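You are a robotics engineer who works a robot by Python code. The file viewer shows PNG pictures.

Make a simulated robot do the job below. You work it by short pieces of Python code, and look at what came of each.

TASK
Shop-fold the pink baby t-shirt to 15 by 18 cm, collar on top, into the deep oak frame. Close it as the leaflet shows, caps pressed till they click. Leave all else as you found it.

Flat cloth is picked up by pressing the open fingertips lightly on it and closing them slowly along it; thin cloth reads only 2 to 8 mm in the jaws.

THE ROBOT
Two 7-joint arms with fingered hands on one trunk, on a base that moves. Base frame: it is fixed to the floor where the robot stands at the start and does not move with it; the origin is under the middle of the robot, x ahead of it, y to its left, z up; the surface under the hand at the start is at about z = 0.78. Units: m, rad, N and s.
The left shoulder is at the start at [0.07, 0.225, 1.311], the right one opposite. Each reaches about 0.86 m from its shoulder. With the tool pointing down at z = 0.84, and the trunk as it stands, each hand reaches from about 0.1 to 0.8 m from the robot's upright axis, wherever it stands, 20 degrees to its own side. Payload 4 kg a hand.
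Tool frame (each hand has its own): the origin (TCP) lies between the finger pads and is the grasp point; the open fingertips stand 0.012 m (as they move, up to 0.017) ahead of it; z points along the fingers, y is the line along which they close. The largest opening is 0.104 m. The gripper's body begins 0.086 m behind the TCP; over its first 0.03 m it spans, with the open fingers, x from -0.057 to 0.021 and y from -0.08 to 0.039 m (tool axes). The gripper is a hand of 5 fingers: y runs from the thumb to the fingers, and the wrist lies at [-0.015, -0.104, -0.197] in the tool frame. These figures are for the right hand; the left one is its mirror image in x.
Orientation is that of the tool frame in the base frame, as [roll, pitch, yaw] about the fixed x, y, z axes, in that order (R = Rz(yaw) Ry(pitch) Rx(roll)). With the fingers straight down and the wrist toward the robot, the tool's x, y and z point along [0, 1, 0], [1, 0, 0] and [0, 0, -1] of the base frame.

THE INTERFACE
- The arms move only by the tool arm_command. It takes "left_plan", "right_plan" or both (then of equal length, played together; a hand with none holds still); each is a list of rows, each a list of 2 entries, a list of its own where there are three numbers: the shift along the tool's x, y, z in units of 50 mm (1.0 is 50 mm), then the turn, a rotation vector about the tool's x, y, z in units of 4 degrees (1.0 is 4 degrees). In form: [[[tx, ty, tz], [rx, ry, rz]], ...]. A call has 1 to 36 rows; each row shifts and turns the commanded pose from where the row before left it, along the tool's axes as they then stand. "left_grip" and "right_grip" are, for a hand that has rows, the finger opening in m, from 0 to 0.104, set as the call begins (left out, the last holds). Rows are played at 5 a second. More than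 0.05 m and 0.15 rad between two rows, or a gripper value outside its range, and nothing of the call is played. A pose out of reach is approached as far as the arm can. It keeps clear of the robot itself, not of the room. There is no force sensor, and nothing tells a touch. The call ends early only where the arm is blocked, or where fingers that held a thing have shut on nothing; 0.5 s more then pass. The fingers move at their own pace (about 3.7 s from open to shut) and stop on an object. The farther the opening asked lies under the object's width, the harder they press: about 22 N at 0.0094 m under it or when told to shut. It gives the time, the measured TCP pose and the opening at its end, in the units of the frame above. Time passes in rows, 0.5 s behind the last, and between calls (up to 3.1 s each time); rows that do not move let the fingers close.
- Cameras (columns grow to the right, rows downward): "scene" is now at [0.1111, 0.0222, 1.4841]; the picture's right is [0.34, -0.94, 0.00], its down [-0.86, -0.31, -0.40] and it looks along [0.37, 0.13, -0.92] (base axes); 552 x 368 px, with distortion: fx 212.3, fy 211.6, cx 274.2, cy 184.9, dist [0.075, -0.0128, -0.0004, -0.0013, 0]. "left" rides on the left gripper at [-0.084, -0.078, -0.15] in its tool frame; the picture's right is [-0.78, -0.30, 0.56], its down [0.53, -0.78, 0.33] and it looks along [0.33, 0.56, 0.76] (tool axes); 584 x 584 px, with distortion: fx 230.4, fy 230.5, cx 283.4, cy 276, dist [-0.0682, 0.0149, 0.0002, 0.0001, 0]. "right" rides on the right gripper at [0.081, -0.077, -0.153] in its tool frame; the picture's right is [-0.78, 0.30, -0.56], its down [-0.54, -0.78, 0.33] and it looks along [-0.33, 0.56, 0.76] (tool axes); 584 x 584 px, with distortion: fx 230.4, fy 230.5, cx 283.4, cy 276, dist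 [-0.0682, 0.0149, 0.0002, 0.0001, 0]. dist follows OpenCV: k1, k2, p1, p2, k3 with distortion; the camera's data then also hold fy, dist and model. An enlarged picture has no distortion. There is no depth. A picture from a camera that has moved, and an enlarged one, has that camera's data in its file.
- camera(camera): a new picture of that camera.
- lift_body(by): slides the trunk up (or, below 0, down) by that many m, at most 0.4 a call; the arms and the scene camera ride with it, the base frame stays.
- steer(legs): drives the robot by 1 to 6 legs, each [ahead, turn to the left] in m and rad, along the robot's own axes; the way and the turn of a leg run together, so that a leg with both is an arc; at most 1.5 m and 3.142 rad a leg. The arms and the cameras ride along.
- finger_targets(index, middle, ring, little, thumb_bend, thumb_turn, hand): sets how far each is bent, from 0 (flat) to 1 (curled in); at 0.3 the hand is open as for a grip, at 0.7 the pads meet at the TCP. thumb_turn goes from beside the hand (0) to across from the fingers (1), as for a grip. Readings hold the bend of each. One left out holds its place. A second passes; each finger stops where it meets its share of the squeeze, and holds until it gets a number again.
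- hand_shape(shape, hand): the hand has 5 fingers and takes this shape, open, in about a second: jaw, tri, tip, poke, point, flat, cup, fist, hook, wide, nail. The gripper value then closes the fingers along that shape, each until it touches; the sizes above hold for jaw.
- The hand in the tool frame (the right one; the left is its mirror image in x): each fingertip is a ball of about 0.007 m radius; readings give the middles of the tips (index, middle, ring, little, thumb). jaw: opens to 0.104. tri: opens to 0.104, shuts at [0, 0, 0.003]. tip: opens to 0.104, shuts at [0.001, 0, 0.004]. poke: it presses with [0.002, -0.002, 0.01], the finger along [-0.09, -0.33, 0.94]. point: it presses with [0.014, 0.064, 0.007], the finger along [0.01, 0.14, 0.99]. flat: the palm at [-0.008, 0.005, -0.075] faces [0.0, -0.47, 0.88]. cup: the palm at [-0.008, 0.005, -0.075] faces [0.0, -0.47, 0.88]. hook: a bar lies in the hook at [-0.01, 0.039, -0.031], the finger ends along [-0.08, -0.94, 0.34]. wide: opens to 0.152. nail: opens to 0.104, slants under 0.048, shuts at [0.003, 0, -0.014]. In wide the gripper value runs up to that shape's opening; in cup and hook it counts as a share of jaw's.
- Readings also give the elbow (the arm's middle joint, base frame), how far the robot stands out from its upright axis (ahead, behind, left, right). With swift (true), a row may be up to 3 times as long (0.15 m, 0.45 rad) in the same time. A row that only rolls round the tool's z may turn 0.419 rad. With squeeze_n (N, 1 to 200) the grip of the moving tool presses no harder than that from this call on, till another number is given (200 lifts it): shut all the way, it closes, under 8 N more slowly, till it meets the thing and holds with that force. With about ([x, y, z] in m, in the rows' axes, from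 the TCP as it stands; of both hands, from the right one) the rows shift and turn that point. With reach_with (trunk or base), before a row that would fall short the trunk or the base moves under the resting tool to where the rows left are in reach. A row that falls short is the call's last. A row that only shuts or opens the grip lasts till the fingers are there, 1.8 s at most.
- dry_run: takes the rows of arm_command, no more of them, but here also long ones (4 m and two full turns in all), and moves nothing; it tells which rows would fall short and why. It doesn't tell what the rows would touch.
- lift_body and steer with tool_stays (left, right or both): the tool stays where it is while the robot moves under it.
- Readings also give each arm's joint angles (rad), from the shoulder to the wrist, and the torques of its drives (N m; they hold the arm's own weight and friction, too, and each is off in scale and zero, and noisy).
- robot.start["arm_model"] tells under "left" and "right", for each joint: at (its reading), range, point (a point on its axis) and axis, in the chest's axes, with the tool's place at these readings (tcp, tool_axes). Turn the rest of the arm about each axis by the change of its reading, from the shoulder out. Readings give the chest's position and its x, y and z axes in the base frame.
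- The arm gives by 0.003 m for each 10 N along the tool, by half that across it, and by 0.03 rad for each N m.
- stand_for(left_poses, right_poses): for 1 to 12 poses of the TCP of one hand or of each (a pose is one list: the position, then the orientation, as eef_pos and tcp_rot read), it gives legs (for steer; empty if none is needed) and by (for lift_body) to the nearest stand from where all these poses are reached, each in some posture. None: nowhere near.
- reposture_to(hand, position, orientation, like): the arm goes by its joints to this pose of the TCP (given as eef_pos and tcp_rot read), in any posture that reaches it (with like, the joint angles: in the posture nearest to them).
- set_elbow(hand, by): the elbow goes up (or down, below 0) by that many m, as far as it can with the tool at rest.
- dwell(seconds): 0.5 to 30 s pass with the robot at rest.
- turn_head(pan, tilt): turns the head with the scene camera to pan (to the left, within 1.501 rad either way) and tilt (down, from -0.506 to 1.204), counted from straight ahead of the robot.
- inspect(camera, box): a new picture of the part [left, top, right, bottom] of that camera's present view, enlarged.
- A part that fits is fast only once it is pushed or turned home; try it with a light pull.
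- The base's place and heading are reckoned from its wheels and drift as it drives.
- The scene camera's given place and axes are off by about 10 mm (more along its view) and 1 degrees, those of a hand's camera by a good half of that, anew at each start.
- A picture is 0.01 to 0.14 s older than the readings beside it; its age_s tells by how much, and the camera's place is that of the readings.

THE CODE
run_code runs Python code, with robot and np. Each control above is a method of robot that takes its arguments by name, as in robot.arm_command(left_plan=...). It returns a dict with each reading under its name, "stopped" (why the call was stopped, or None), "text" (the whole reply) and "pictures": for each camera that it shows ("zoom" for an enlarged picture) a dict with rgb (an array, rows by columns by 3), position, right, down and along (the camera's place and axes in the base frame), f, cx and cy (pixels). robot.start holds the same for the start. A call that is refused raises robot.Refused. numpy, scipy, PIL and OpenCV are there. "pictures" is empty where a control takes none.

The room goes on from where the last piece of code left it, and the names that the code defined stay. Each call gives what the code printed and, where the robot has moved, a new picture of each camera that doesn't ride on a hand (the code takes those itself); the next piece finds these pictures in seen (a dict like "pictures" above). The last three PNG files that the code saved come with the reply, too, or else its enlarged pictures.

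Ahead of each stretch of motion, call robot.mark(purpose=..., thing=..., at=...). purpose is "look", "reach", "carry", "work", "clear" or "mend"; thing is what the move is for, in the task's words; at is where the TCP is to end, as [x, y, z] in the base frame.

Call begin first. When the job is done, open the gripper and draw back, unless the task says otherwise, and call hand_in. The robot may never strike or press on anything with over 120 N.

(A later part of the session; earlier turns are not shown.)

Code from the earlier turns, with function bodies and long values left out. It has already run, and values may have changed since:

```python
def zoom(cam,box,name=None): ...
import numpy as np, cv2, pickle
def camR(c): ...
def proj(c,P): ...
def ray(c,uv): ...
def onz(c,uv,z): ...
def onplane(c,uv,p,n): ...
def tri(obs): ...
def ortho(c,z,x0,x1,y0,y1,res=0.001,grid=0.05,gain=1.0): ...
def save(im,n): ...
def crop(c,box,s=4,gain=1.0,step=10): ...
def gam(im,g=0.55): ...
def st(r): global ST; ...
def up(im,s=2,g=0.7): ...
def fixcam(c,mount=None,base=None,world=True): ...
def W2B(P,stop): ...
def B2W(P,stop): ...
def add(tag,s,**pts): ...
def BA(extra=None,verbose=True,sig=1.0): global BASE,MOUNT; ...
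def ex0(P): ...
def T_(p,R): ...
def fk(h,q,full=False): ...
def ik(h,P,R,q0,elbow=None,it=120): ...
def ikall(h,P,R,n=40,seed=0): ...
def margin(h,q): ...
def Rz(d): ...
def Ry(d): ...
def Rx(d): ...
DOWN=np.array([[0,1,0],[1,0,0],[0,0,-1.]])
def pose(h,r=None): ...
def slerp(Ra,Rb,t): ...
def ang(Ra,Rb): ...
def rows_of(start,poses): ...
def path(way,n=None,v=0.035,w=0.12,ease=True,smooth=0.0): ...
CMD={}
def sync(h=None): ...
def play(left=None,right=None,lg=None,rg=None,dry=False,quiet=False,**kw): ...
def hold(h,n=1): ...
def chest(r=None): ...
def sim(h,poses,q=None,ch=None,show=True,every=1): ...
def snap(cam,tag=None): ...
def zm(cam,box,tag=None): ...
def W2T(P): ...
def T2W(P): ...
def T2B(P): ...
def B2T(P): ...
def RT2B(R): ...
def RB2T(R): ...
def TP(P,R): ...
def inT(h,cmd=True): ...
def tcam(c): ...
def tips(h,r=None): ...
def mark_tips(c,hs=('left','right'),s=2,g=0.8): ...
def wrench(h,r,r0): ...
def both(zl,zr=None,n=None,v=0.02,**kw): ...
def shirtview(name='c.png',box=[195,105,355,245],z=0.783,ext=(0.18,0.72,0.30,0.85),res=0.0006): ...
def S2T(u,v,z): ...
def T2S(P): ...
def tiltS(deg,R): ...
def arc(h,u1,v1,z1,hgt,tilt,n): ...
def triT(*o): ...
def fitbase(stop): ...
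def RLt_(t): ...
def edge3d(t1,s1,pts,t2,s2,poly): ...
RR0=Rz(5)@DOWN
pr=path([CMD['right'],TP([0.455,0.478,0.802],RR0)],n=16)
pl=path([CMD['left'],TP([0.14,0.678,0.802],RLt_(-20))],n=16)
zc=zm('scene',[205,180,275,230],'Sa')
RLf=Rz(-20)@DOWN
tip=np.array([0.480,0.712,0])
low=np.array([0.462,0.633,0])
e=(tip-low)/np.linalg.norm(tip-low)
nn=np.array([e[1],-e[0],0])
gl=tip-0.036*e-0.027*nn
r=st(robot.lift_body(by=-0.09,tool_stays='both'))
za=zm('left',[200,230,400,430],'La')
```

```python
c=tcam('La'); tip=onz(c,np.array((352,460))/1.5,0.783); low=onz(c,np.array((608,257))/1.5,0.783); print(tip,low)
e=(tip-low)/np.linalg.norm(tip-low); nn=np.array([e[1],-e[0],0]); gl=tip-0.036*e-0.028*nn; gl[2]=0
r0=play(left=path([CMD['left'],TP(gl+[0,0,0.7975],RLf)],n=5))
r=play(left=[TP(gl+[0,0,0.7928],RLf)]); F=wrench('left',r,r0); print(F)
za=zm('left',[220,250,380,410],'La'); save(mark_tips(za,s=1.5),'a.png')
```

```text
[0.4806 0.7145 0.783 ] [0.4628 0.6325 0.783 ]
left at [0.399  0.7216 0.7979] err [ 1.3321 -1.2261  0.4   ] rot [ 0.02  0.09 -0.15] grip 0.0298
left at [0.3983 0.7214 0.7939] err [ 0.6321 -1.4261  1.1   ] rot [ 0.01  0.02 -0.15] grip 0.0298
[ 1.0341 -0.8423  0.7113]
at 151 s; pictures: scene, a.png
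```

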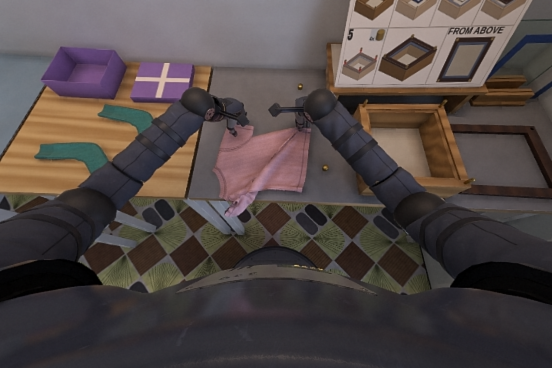

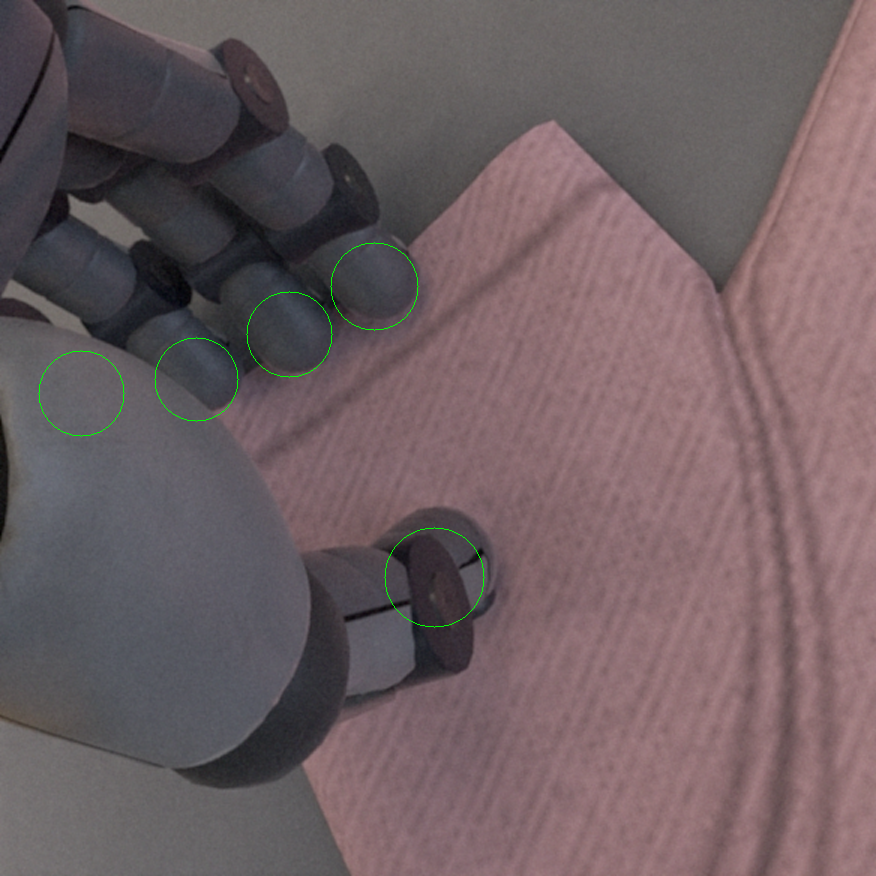

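```python
r=play(left=[TP(gl+[0,0,0.7925],RLf)]*7,lg=0.0,squeeze_n=10); print(r['left_fingertips'],wrench('left',r,r0))
za=zm('left',[220,250,380,410],'La'); save(up(za['rgb'],1.5,0.8),'a.png')
r=play(left=path([CMD['left'],TP(gl+[0.01,0,0.806],RLf)],n=3)); print(r['left_fingertips'],wrench('left',r,r0))
za=zm('left',[200,230,400,430],'La'); save(up(za['rgb'],1.5,0.8),'b.png')
zb=zm('right',[70,100,230,260],'Ra'); save(up(zb['rgb'],1.5,0.8),'c.png')
```

```text
left at [0.3984 0.7215 0.7943] err [ 0.7321 -1.3261  1.8   ] rot [ 0.01  0.02 -0.04] grip 0.0
[[-0.0063, 0.0039, 0.0055], [0.0104, 0.0044, 0.004], [0.028, 0.0001, -0.0003], [0.0428, 0.0016, -0.0131], [-0.0005, -0.0081, 0.0039]] [ 0.6153 -0.3646  2.7883]
left at [0.4085 0.7227 0.806 ] err [ 0.8665 -0.9548  0.    ] rot [ 0.02  0.09 -0.15] grip 0.0
[[-0.0063, 0.0039, 0.0055], [0.0104, 0.0044, 0.004], [0.028, 0.0001, -0.0003], [0.0428, 0.0016, -0.0131], [-0.0005, -0.0081, 0.0039]] [ 1.1056 -0.4642 -2.1864]
at 155 s; pictures: scene, a.png, b.png, c.png
```

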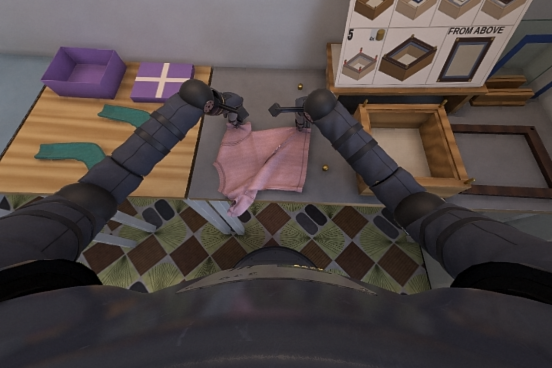

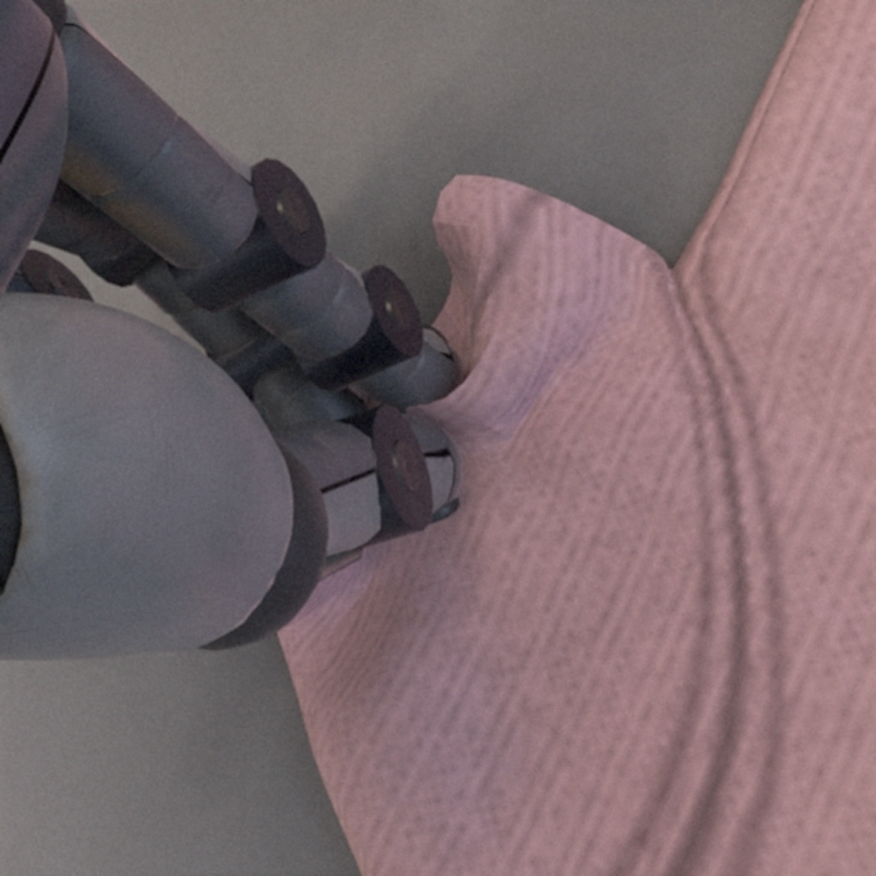

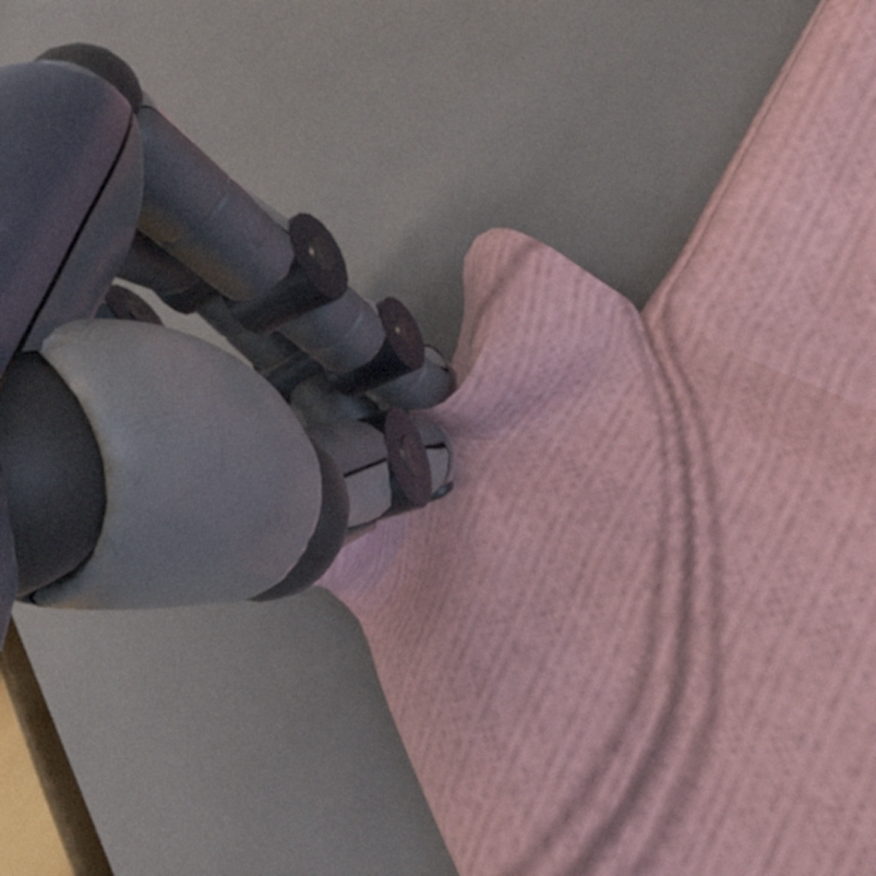

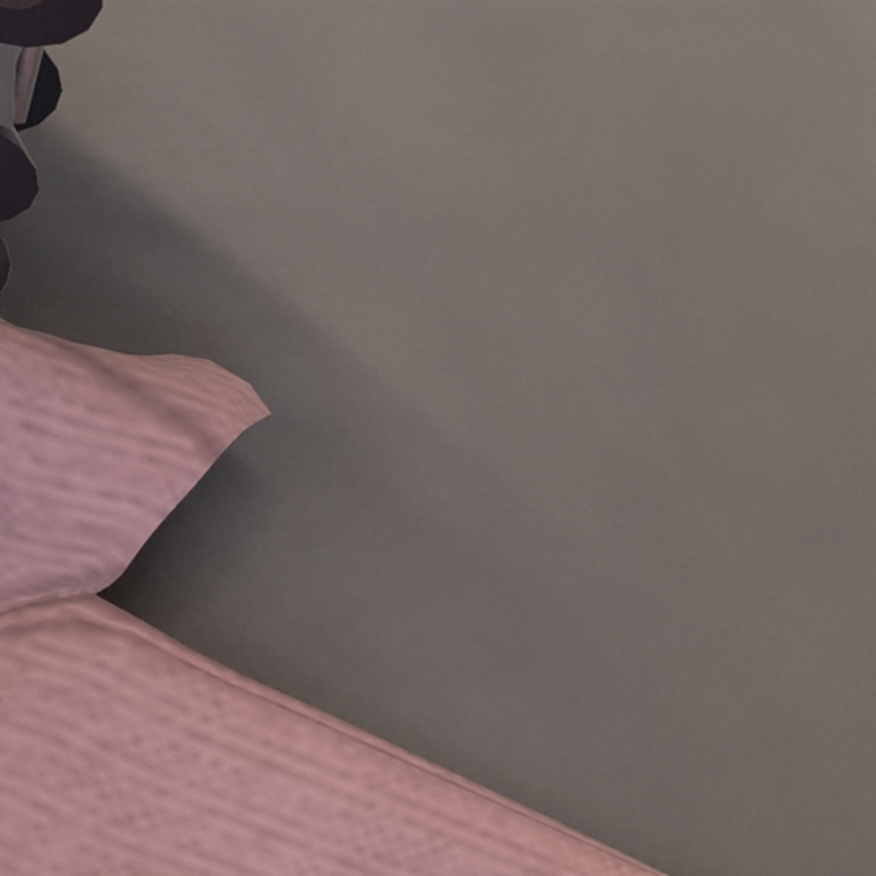

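```python
RLf2=Rz(-36)@DOWN
robot.mark(purpose='work',thing='pink baby t-shirt, pull it flat and square',at=list(T2B([0.545,0.686,0.803])))
pl=path([CMD['left'],TP([0.52,0.69,0.803],RLf2),TP([0.548,0.686,0.803],RLf2)],n=12,smooth=0.01)
pr=path([CMD['right'],TP([0.457,0.474,0.802],RR0),TP([0.478,0.470,0.802],Rz(8)@DOWN)],n=12)
pr=[TP(np.array([0.455,0.478,0.802])+np.array([0.024,-0.008,0])*t**2,slerp(RR0,Rz(8)@DOWN,t)) for t in np.linspace(0,1,13)[1:]]
r=play(left=pl,right=pr); print(r['right_elbow'])
c=shirtview(box=[185,70,365,225],ext=(0.10,0.64,0.30,0.85))
```

```text
left at [0.5006 0.7308 0.8032] err [ 0.9752 -1.263   0.2   ] rot [-0.09  0.08  0.26] grip 0.0
right at [0.4502 0.5117 0.801 ] err [ 1.4369  0.6123 -1.    ] rot [-0.02  0.09 -0.25] grip 0.0
[0.125, 0.266, 0.956]
at 158 s; pictures: scene, c.png
```

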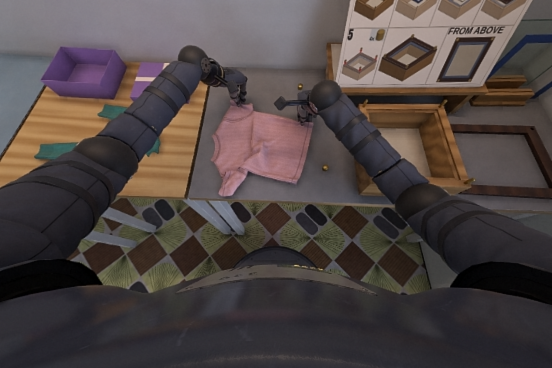

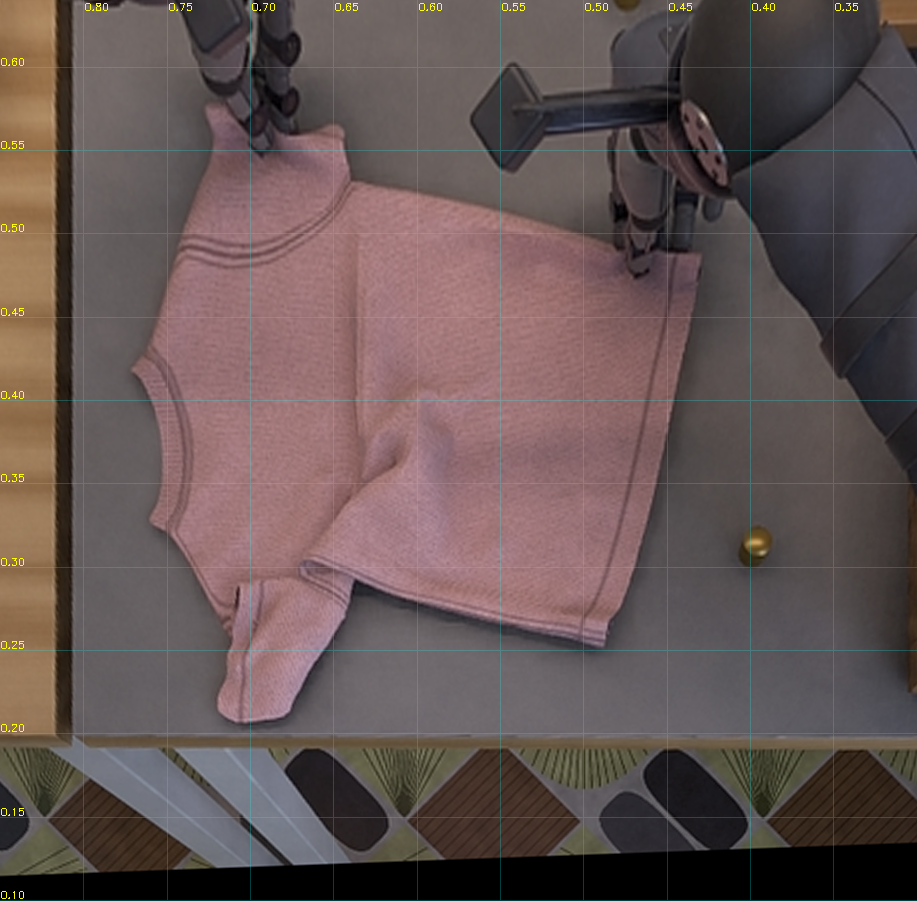

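```python
Pl,Rl=inT('left'); Pr,Rr=inT('right')
robot.mark(purpose='clear',thing='pink baby t-shirt',at=list(T2B([0.55,0.686,0.84])))
r=play(left=path([CMD['left'],TP([Pl[0],Pl[1],0.797],Rl)],n=1),right=path([CMD['right'],TP([Pr[0],Pr[1],0.797],Rr)],n=1),quiet=True)
dl=Rl[:,1]*0.012; dr=Rr[:,1]*0.010
r=play(left=path([CMD['left'],TP(np.array([Pl[0],Pl[1],0.797])+dl,Rl)],n=5,ease=False),right=path([CMD['right'],TP(np.array([Pr[0],Pr[1],0.797])+dr,Rr)],n=5,ease=False),lg=0.03,rg=0.024,quiet=True)
r=play(left=path([CMD['left'],TP(np.array([Pl[0],Pl[1],0.83])+dl,Rl)],n=3),right=path([CMD['right'],TP(np.array([Pr[0],Pr[1],0.83])+dr,Rr)],n=3))
c=shirtview(box=[185,70,365,225],ext=(0.10,0.64,0.30,0.85))
zc=zm('scene',[205,150,275,205],'Sa'); save(up(zc['rgb'],2,0.7),'b.png')
```

```text
left at [0.5108 0.725  0.8302] err [ 0.9159 -0.8384  0.2   ] rot [-0.05 -0.08  0.26] grip 0.029
right at [0.459  0.5131 0.8294] err [ 0.4836 -0.1953 -0.6   ] rot [ 0.01 -0.02 -0.25] grip 0.0254
at 162 s; pictures: scene, c.png, b.png
```

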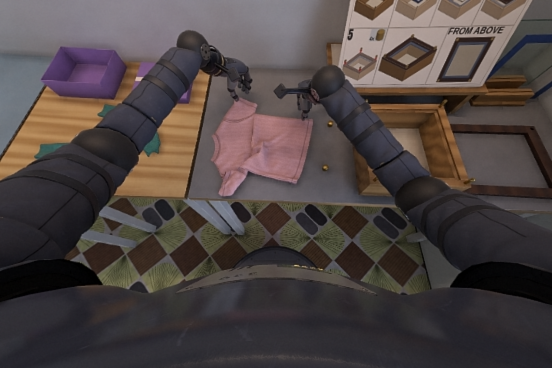

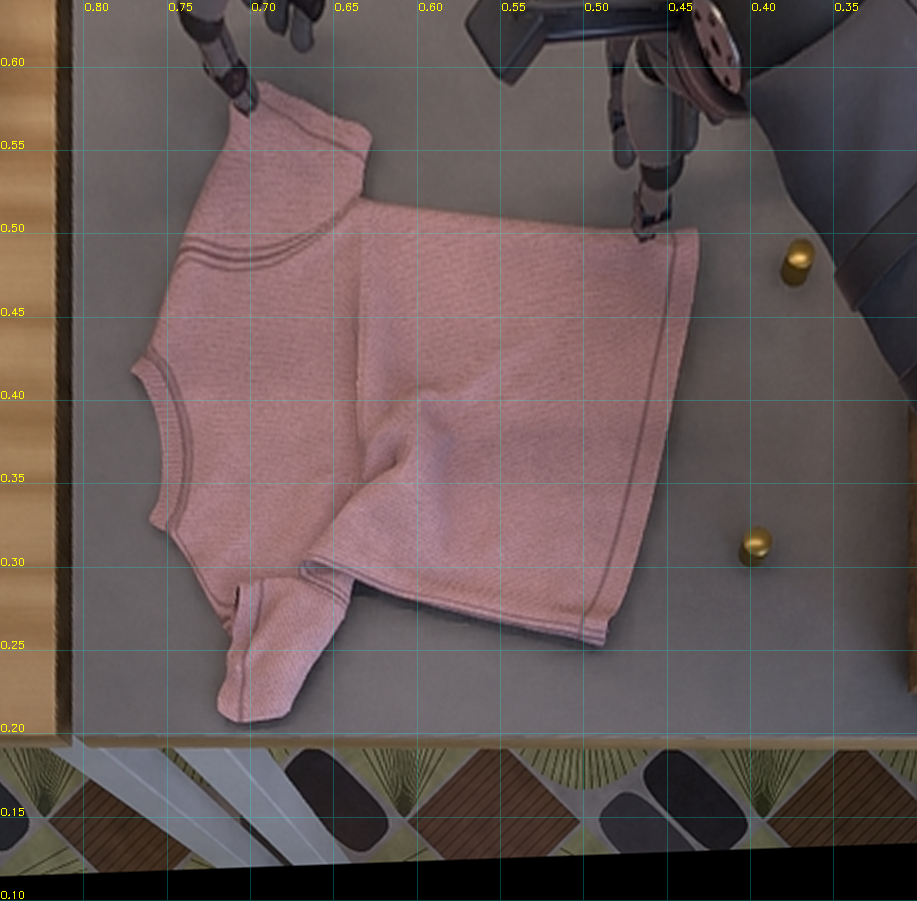

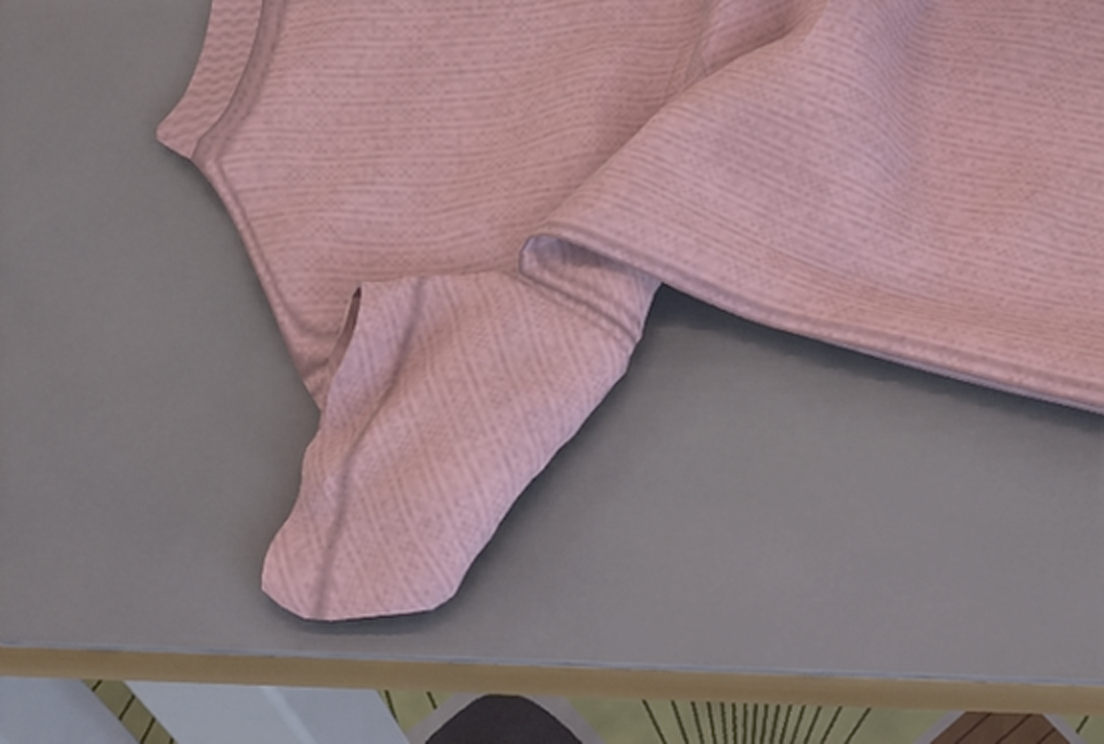

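```python
RRn=Rz(-12)@DOWN; RLp=Rz(-50)@DOWN
gr=np.array([0.2850,0.5213,0]); gl=np.array([0.328,0.718,0])
robot.mark(purpose='mend',thing='pink baby t-shirt, pull out the pleat',at=list(T2B(gr+[0,0,0.793])))
pl=path([CMD['left'],TP([0.52,0.70,0.86],RLf2),TP(gl+[0.01,0,0.85],RLp),TP(gl+[0,0,0.7985],RLp)],n=14,smooth=0.025)
pr=path([CMD['right'],TP([0.46,0.475,0.85],Rr),TP(gr+[0.01,0,0.845],RRn),TP(gr+[0,0,0.7985],RRn)],n=14,smooth=0.025)
rr=play(left=pl,right=pr,dry=True)
r0=play(left=pl,right=pr,lg=0.015,rg=0.024)
zb=zm('right',[220,250,380,410],'Ra'); save(mark_tips(zb,s=1.5),'b.png')
za=zm('left',[200,230,400,430],'La'); save(mark_tips(za,s=1.5),'a.png')
```

```text
every row is in reach
left fingertips at the last pose, as now bent (base frame): [[0.29, 0.725, 0.795], [0.302, 0.737, 0.795], [0.315, 0.748, 0.798], [0.326, 0.758, 0.811], [0.262, 0.761, 0.796]]
right fingertips at the last pose, as now bent (base frame): [[0.272, 0.55, 0.794], [0.27, 0.533, 0.794], [0.269, 0.516, 0.798], [0.268, 0.501, 0.81], [0.232, 0.549, 0.795]]
left at [0.2787 0.7446 0.799 ] err [ 0.9704 -1.1205  0.5   ] rot [-0.06 -0.06 -0.06] grip 0.0172
right at [0.2526 0.547  0.7974] err [ 1.421   0.8665 -1.1   ] rot [ 0.1  -0.1   0.27] grip 0.0254
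at 165 s; pictures: scene, b.png, a.png
```

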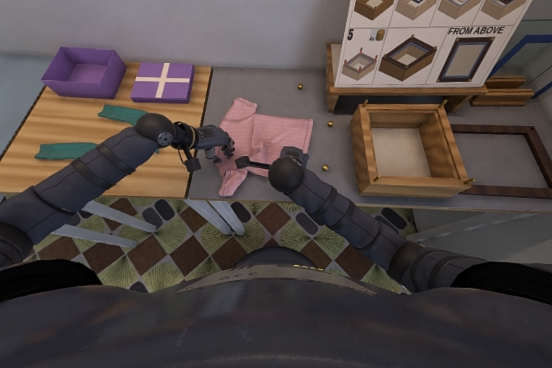

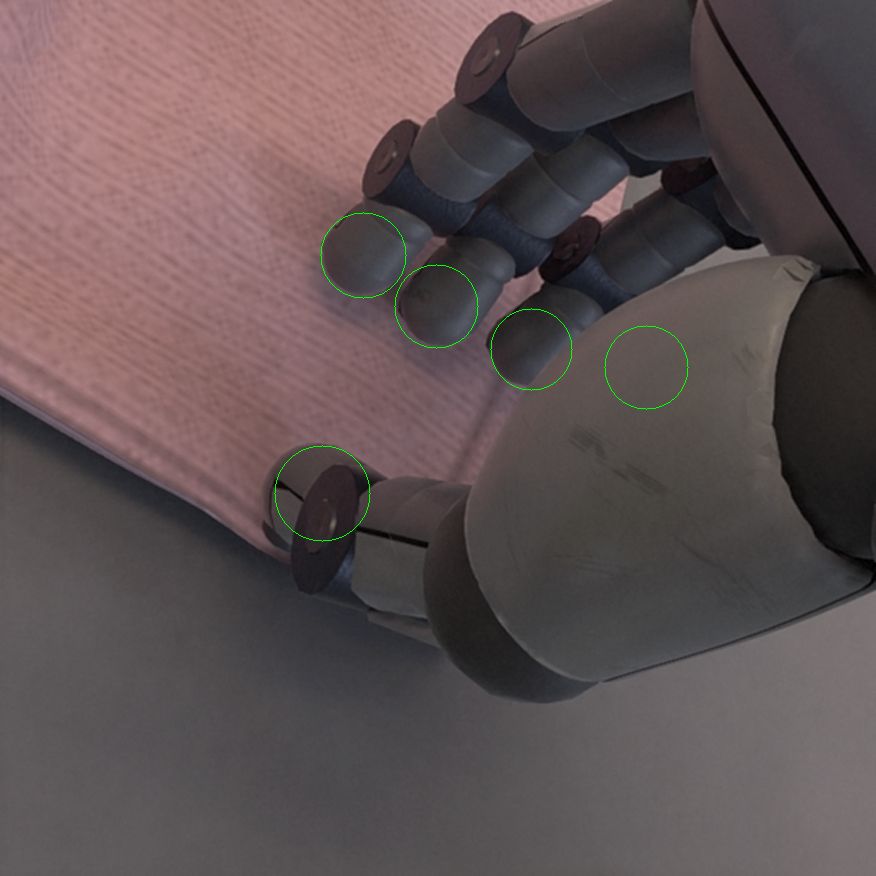

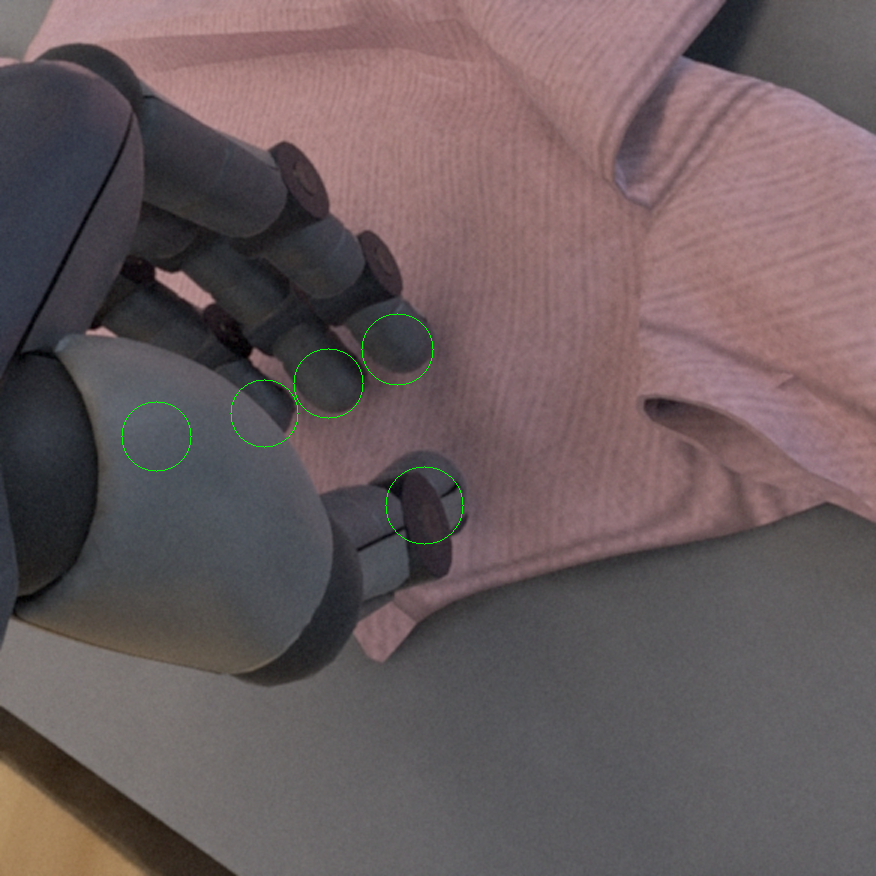

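```python
gr=gr+np.array([-0.004,0.001,0])
r=play(left=[TP(gl+[0,0,0.7928],RLp)]*2,right=[TP(gr+[0,0,0.797],RRn),TP(gr+[0,0,0.7935],RRn)]); print(wrench('left',r,r0),wrench('right',r,r0))
r=play(right=[TP(gr+[0,0,0.7935],RRn)]*6,rg=0.0,squeeze_n=10); print(r['right_fingertips'],wrench('right',r,r0))
RRn2=Rz(0)@DOWN
gr2=np.array([0.268,0.482,0.802])
pr=path([CMD['right'],TP(gr+[0,-0.003,0.802],RRn),TP(gr2,RRn2)],n=10,smooth=0.004)
pl=[TP(gl+np.array([0.008,0.03,0])*t+[0,0,0.7928],RLp) for t in np.linspace(0,1,11)[1:]]
r=play(left=pl,right=pr); print(wrench('left',r,r0),wrench('right',r,r0))
c=shirtview(box=[185,70,365,225],ext=(0.10,0.64,0.30,0.85))
za=zm('left',[230,130,560,460],'La'); save(up(za['rgb'],1.5,0.8),'a.png')
zb=zm('right',[0,80,380,460],'Ra'); save(up(zb['rgb'],1.5,0.8),'b.png')
```

```text
left at [0.2786 0.7444 0.7935] err [ 0.8704 -1.3205  0.7   ] rot [-0.15 -0.14 -0.06] grip 0.0176
right at [0.2486 0.5475 0.7933] err [ 1.4901  0.7014 -0.2   ] rot [ 0.15 -0.23  0.27] grip 0.0256
[-0.6188  0.557   1.4186] [0.5643 0.7783 1.9523]
right at [0.2483 0.5474 0.7939] err [1.1901 0.6014 0.4   ] rot [ 0.1  -0.1   0.27] grip 0.0
[[0.005, 0.0023, 0.0034], [-0.011, 0.0024, 0.0052], [-0.0281, -0.0001, 0.0003], [-0.0432, 0.002, -0.0117], [-0.0009, -0.0088, 0.0044]] [0.042  0.4307 3.9668]
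left at [0.2836 0.7744 0.7937] err [ 0.3842 -1.8803  0.9   ] rot [-0.15 -0.14 -0.06] grip 0.0106
right at [0.2387 0.506  0.8012] err [ 1.2056  0.4402 -0.8   ] rot [ 0.02 -0.21 -0.16] grip 0.0
[ 0.3834 -1.8211 -0.3441] [0.8864 3.2996 1.1391]
at 171 s; pictures: scene, c.png, a.png, b.png
```

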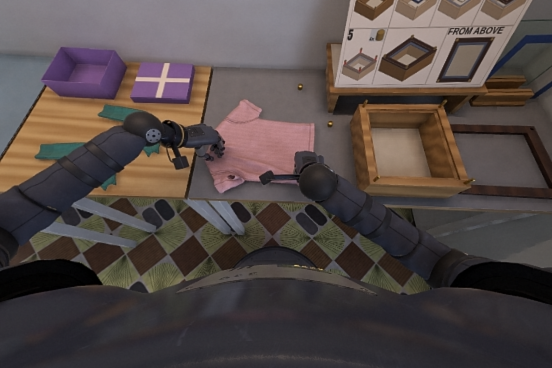

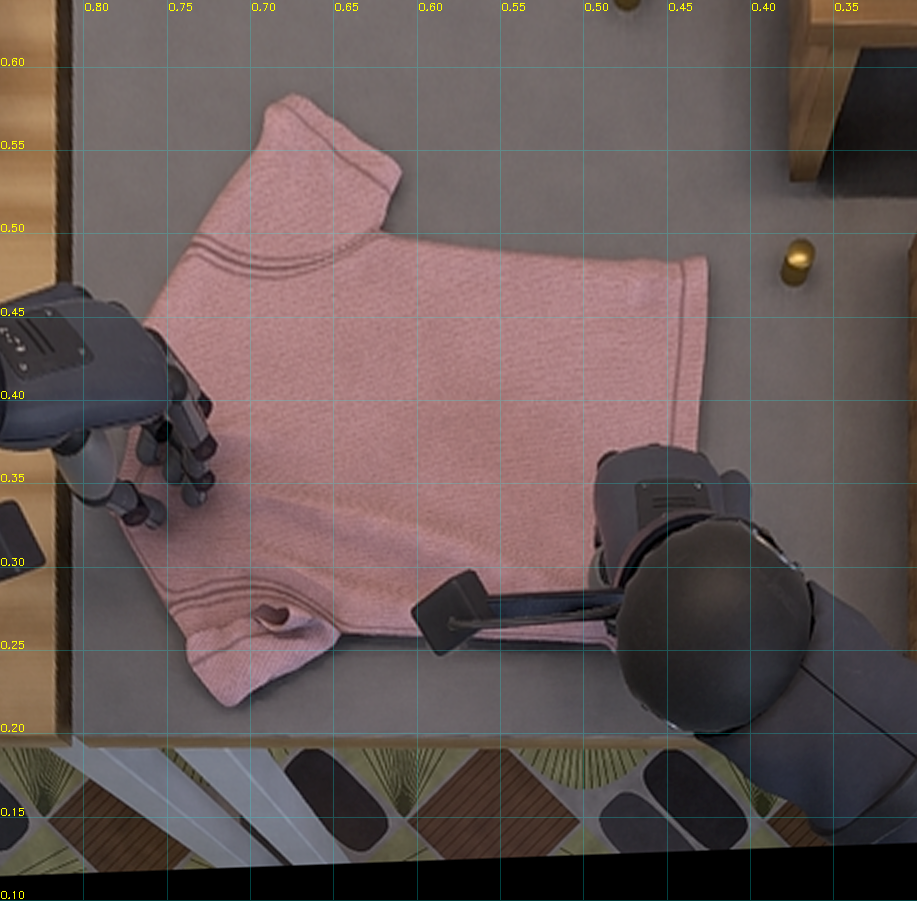

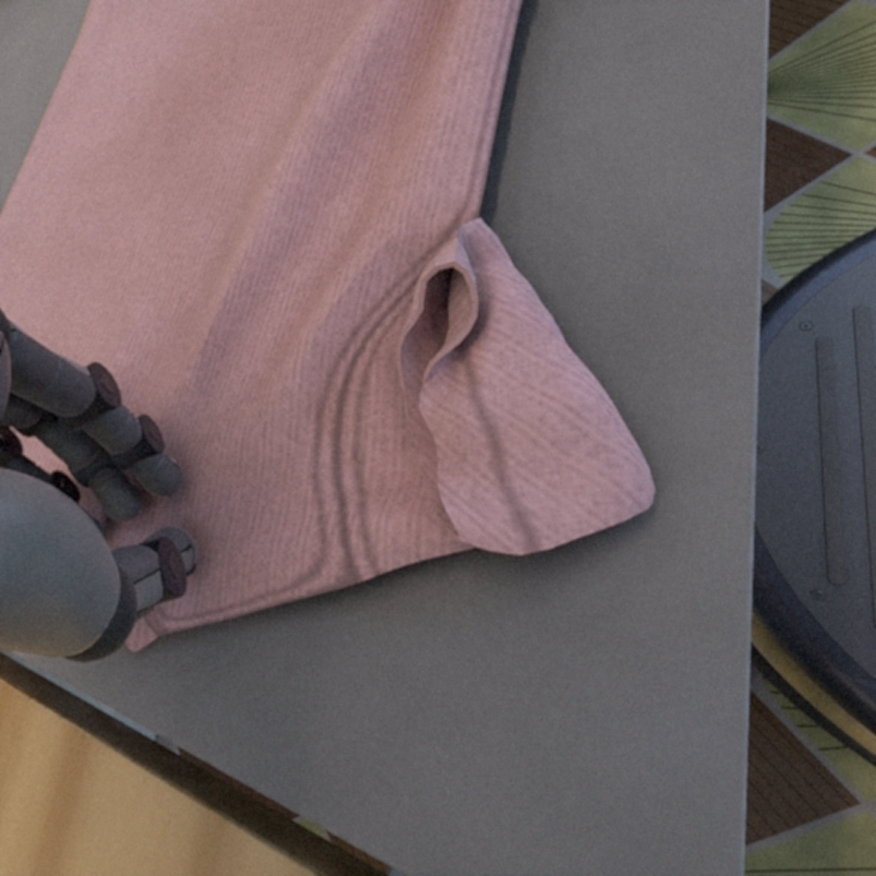

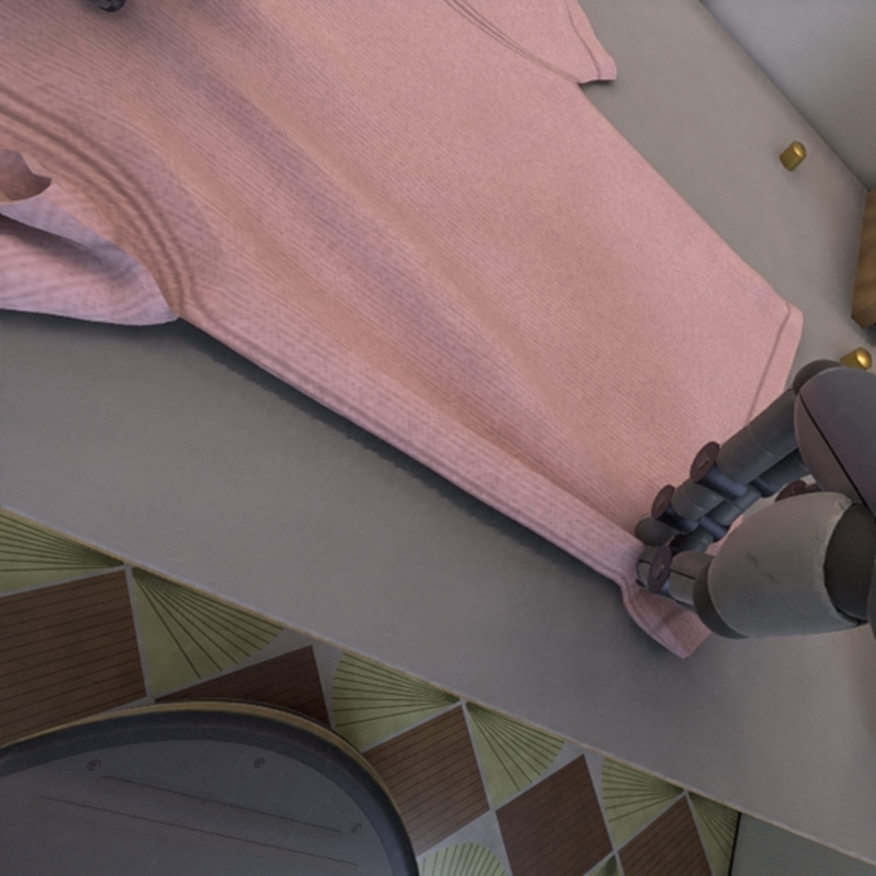

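```python
za=zm('left',[360,200,490,350],'La'); save(up(za['rgb'],1.5,0.8),'a.png')
zc=zm('scene',[208,165,253,198],'Sa'); save(up(zc['rgb'],2,0.7),'c.png')
zb=zm('right',[0,100,110,230],'Ra'); save(up(zb['rgb'],1.5,0.8),'b.png')
```

```text
at 171 s; pictures: a.png, c.png, b.png
```

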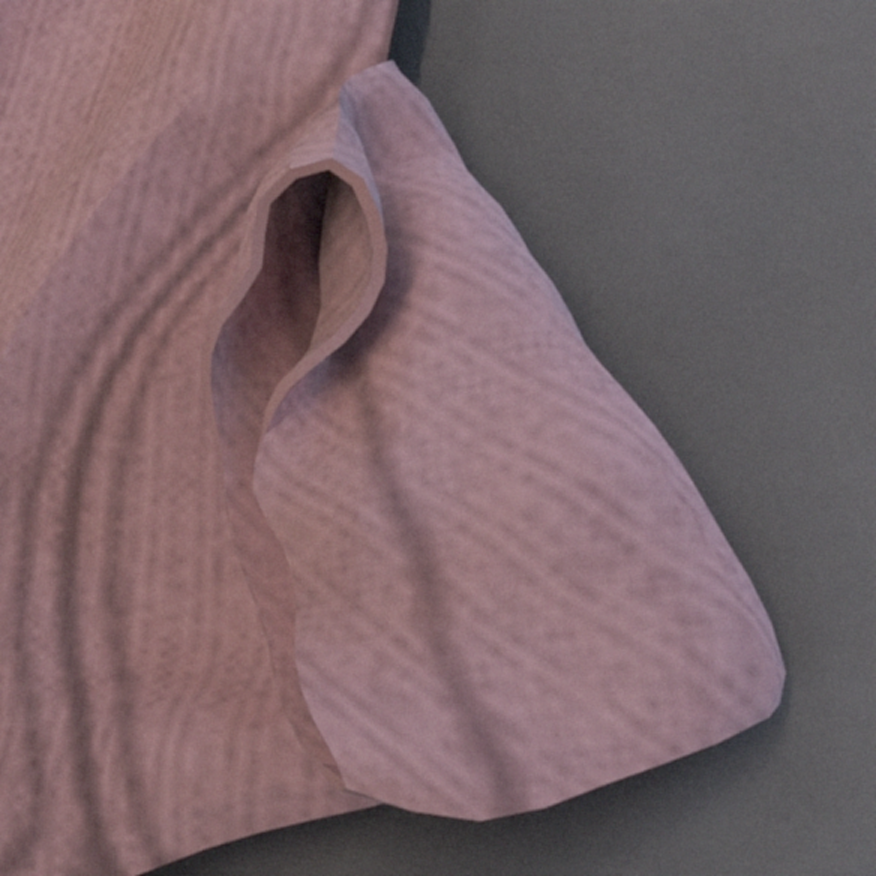

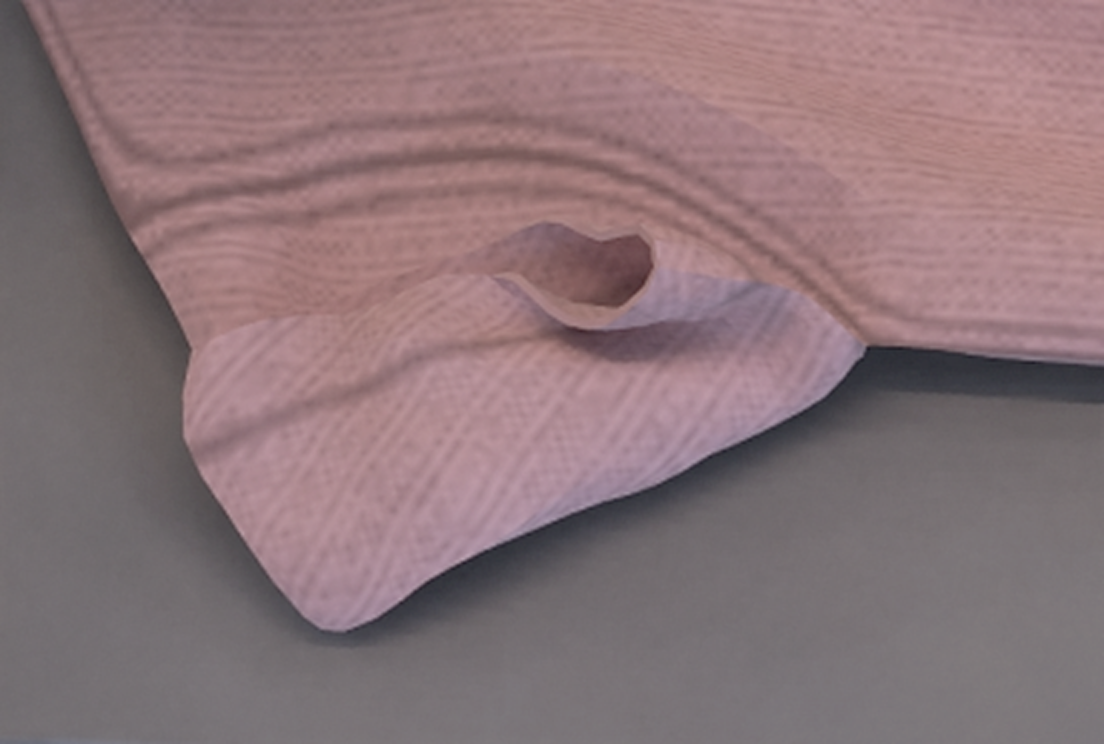

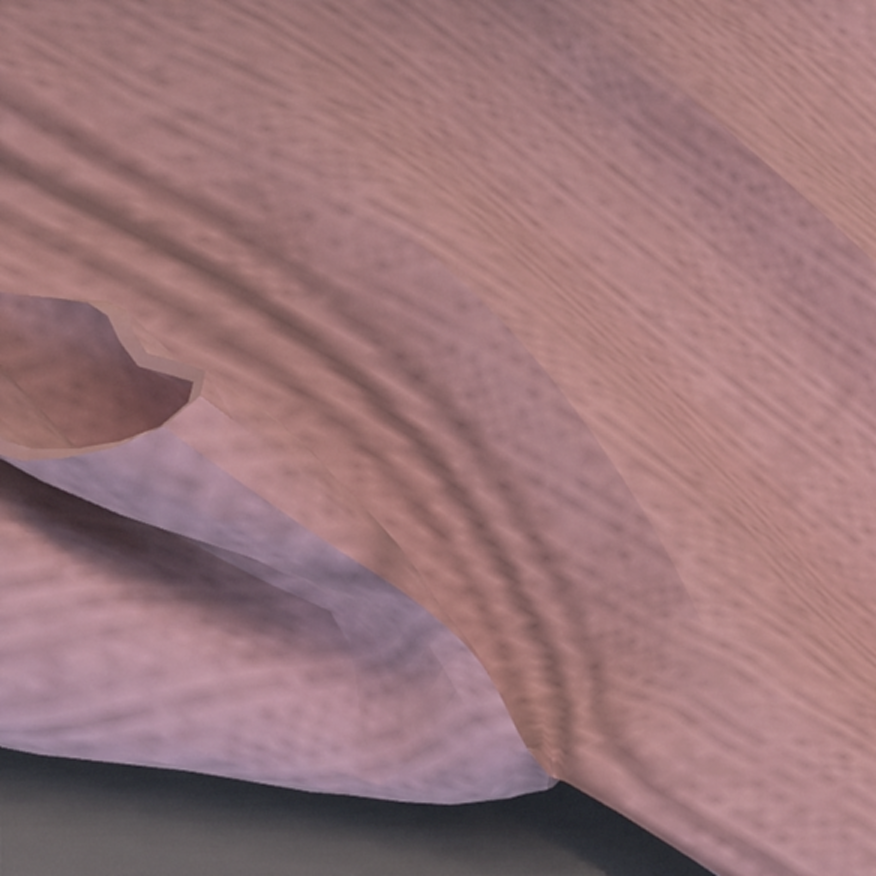

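```python
print(triT(('La',1.5,(300,168)),('Ra',1.5,(198,378)),('Sa',2,(650,235))))
print(triT(('La',1.5,(213,365)),('Sa',2,(545,223))))
print(triT(('La',1.5,(255,480)),('Sa',2,(440,277))))
print(triT(('La',1.5,(345,790)),('Sa',2,(195,348))))
print(triT(('La',1.5,(783,690)),('Sa',2,(335,632))))
print(triT(('La',1.5,(430,590)),('Sa',2,(370,385))))
print(triT(('La',1.5,(390,62)),('Ra',1.5,(555,780)),('Sa',2,(865,346))))
```

```text
(array([0.2614, 0.67  , 0.8124]), [0.0008, 0.0008, 0.0001])
(array([0.2695, 0.6877, 0.7982]), [0.0001, 0.0001])
(array([0.2627, 0.7011, 0.7963]), [0.0007, 0.0007])
(array([0.2503, 0.7327, 0.7963]), [0.0, 0.0])
(array([0.2165, 0.7128, 0.7809]), [0.0002, 0.0002])
(array([0.2462, 0.7097, 0.7936]), [0.0008, 0.0008])
(array([0.2567, 0.6438, 0.7905]), [0.0005, 0.0003, 0.0005])
at 171 s; pictures: none, as the robot has not moved
```

```python
RLc=Rz(-18)@Ry(10)@DOWN; RRn3=Rz(8)@DOWN
gl=np.array([0.262,0.688,0.7995])
robot.mark(purpose='reach',thing='pink baby t-shirt, near cuff',at=list(T2B(gl)))
Pl,Rl=inT('left')
pl=path([CMD['left'],TP(Pl+[0,0,0.035],Rl),TP(gl+[0.004,0,0.04],RLc),TP(gl,RLc)],n=11,smooth=0.012)
pr=path([CMD['right'],TP(gr2+[-0.008,0,0],RRn3)],n=11)
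r=play(left=pl,right=pr,lg=0.032); r0=r
za=zm('left',[210,240,390,420],'La'); save(mark_tips(za,s=1.5),'a.png')
zb=zm('right',[0,70,150,230],'Ra'); save(up(zb['rgb'],1.5,0.8),'b.png')
c=shirtview(box=[185,70,365,225],ext=(0.10,0.64,0.30,0.85))
```

```text
left at [0.2147 0.7087 0.7999] err [ 0.2571 -1.6539  0.4   ] rot [-0.07  0.2   0.08] grip 0.0324
right at [0.231  0.5059 0.8011] err [ 1.478   1.0032 -0.9   ] rot [-0.07 -0.23 -0.14] grip 0.0
at 174 s; pictures: scene, a.png, b.png, c.png
```

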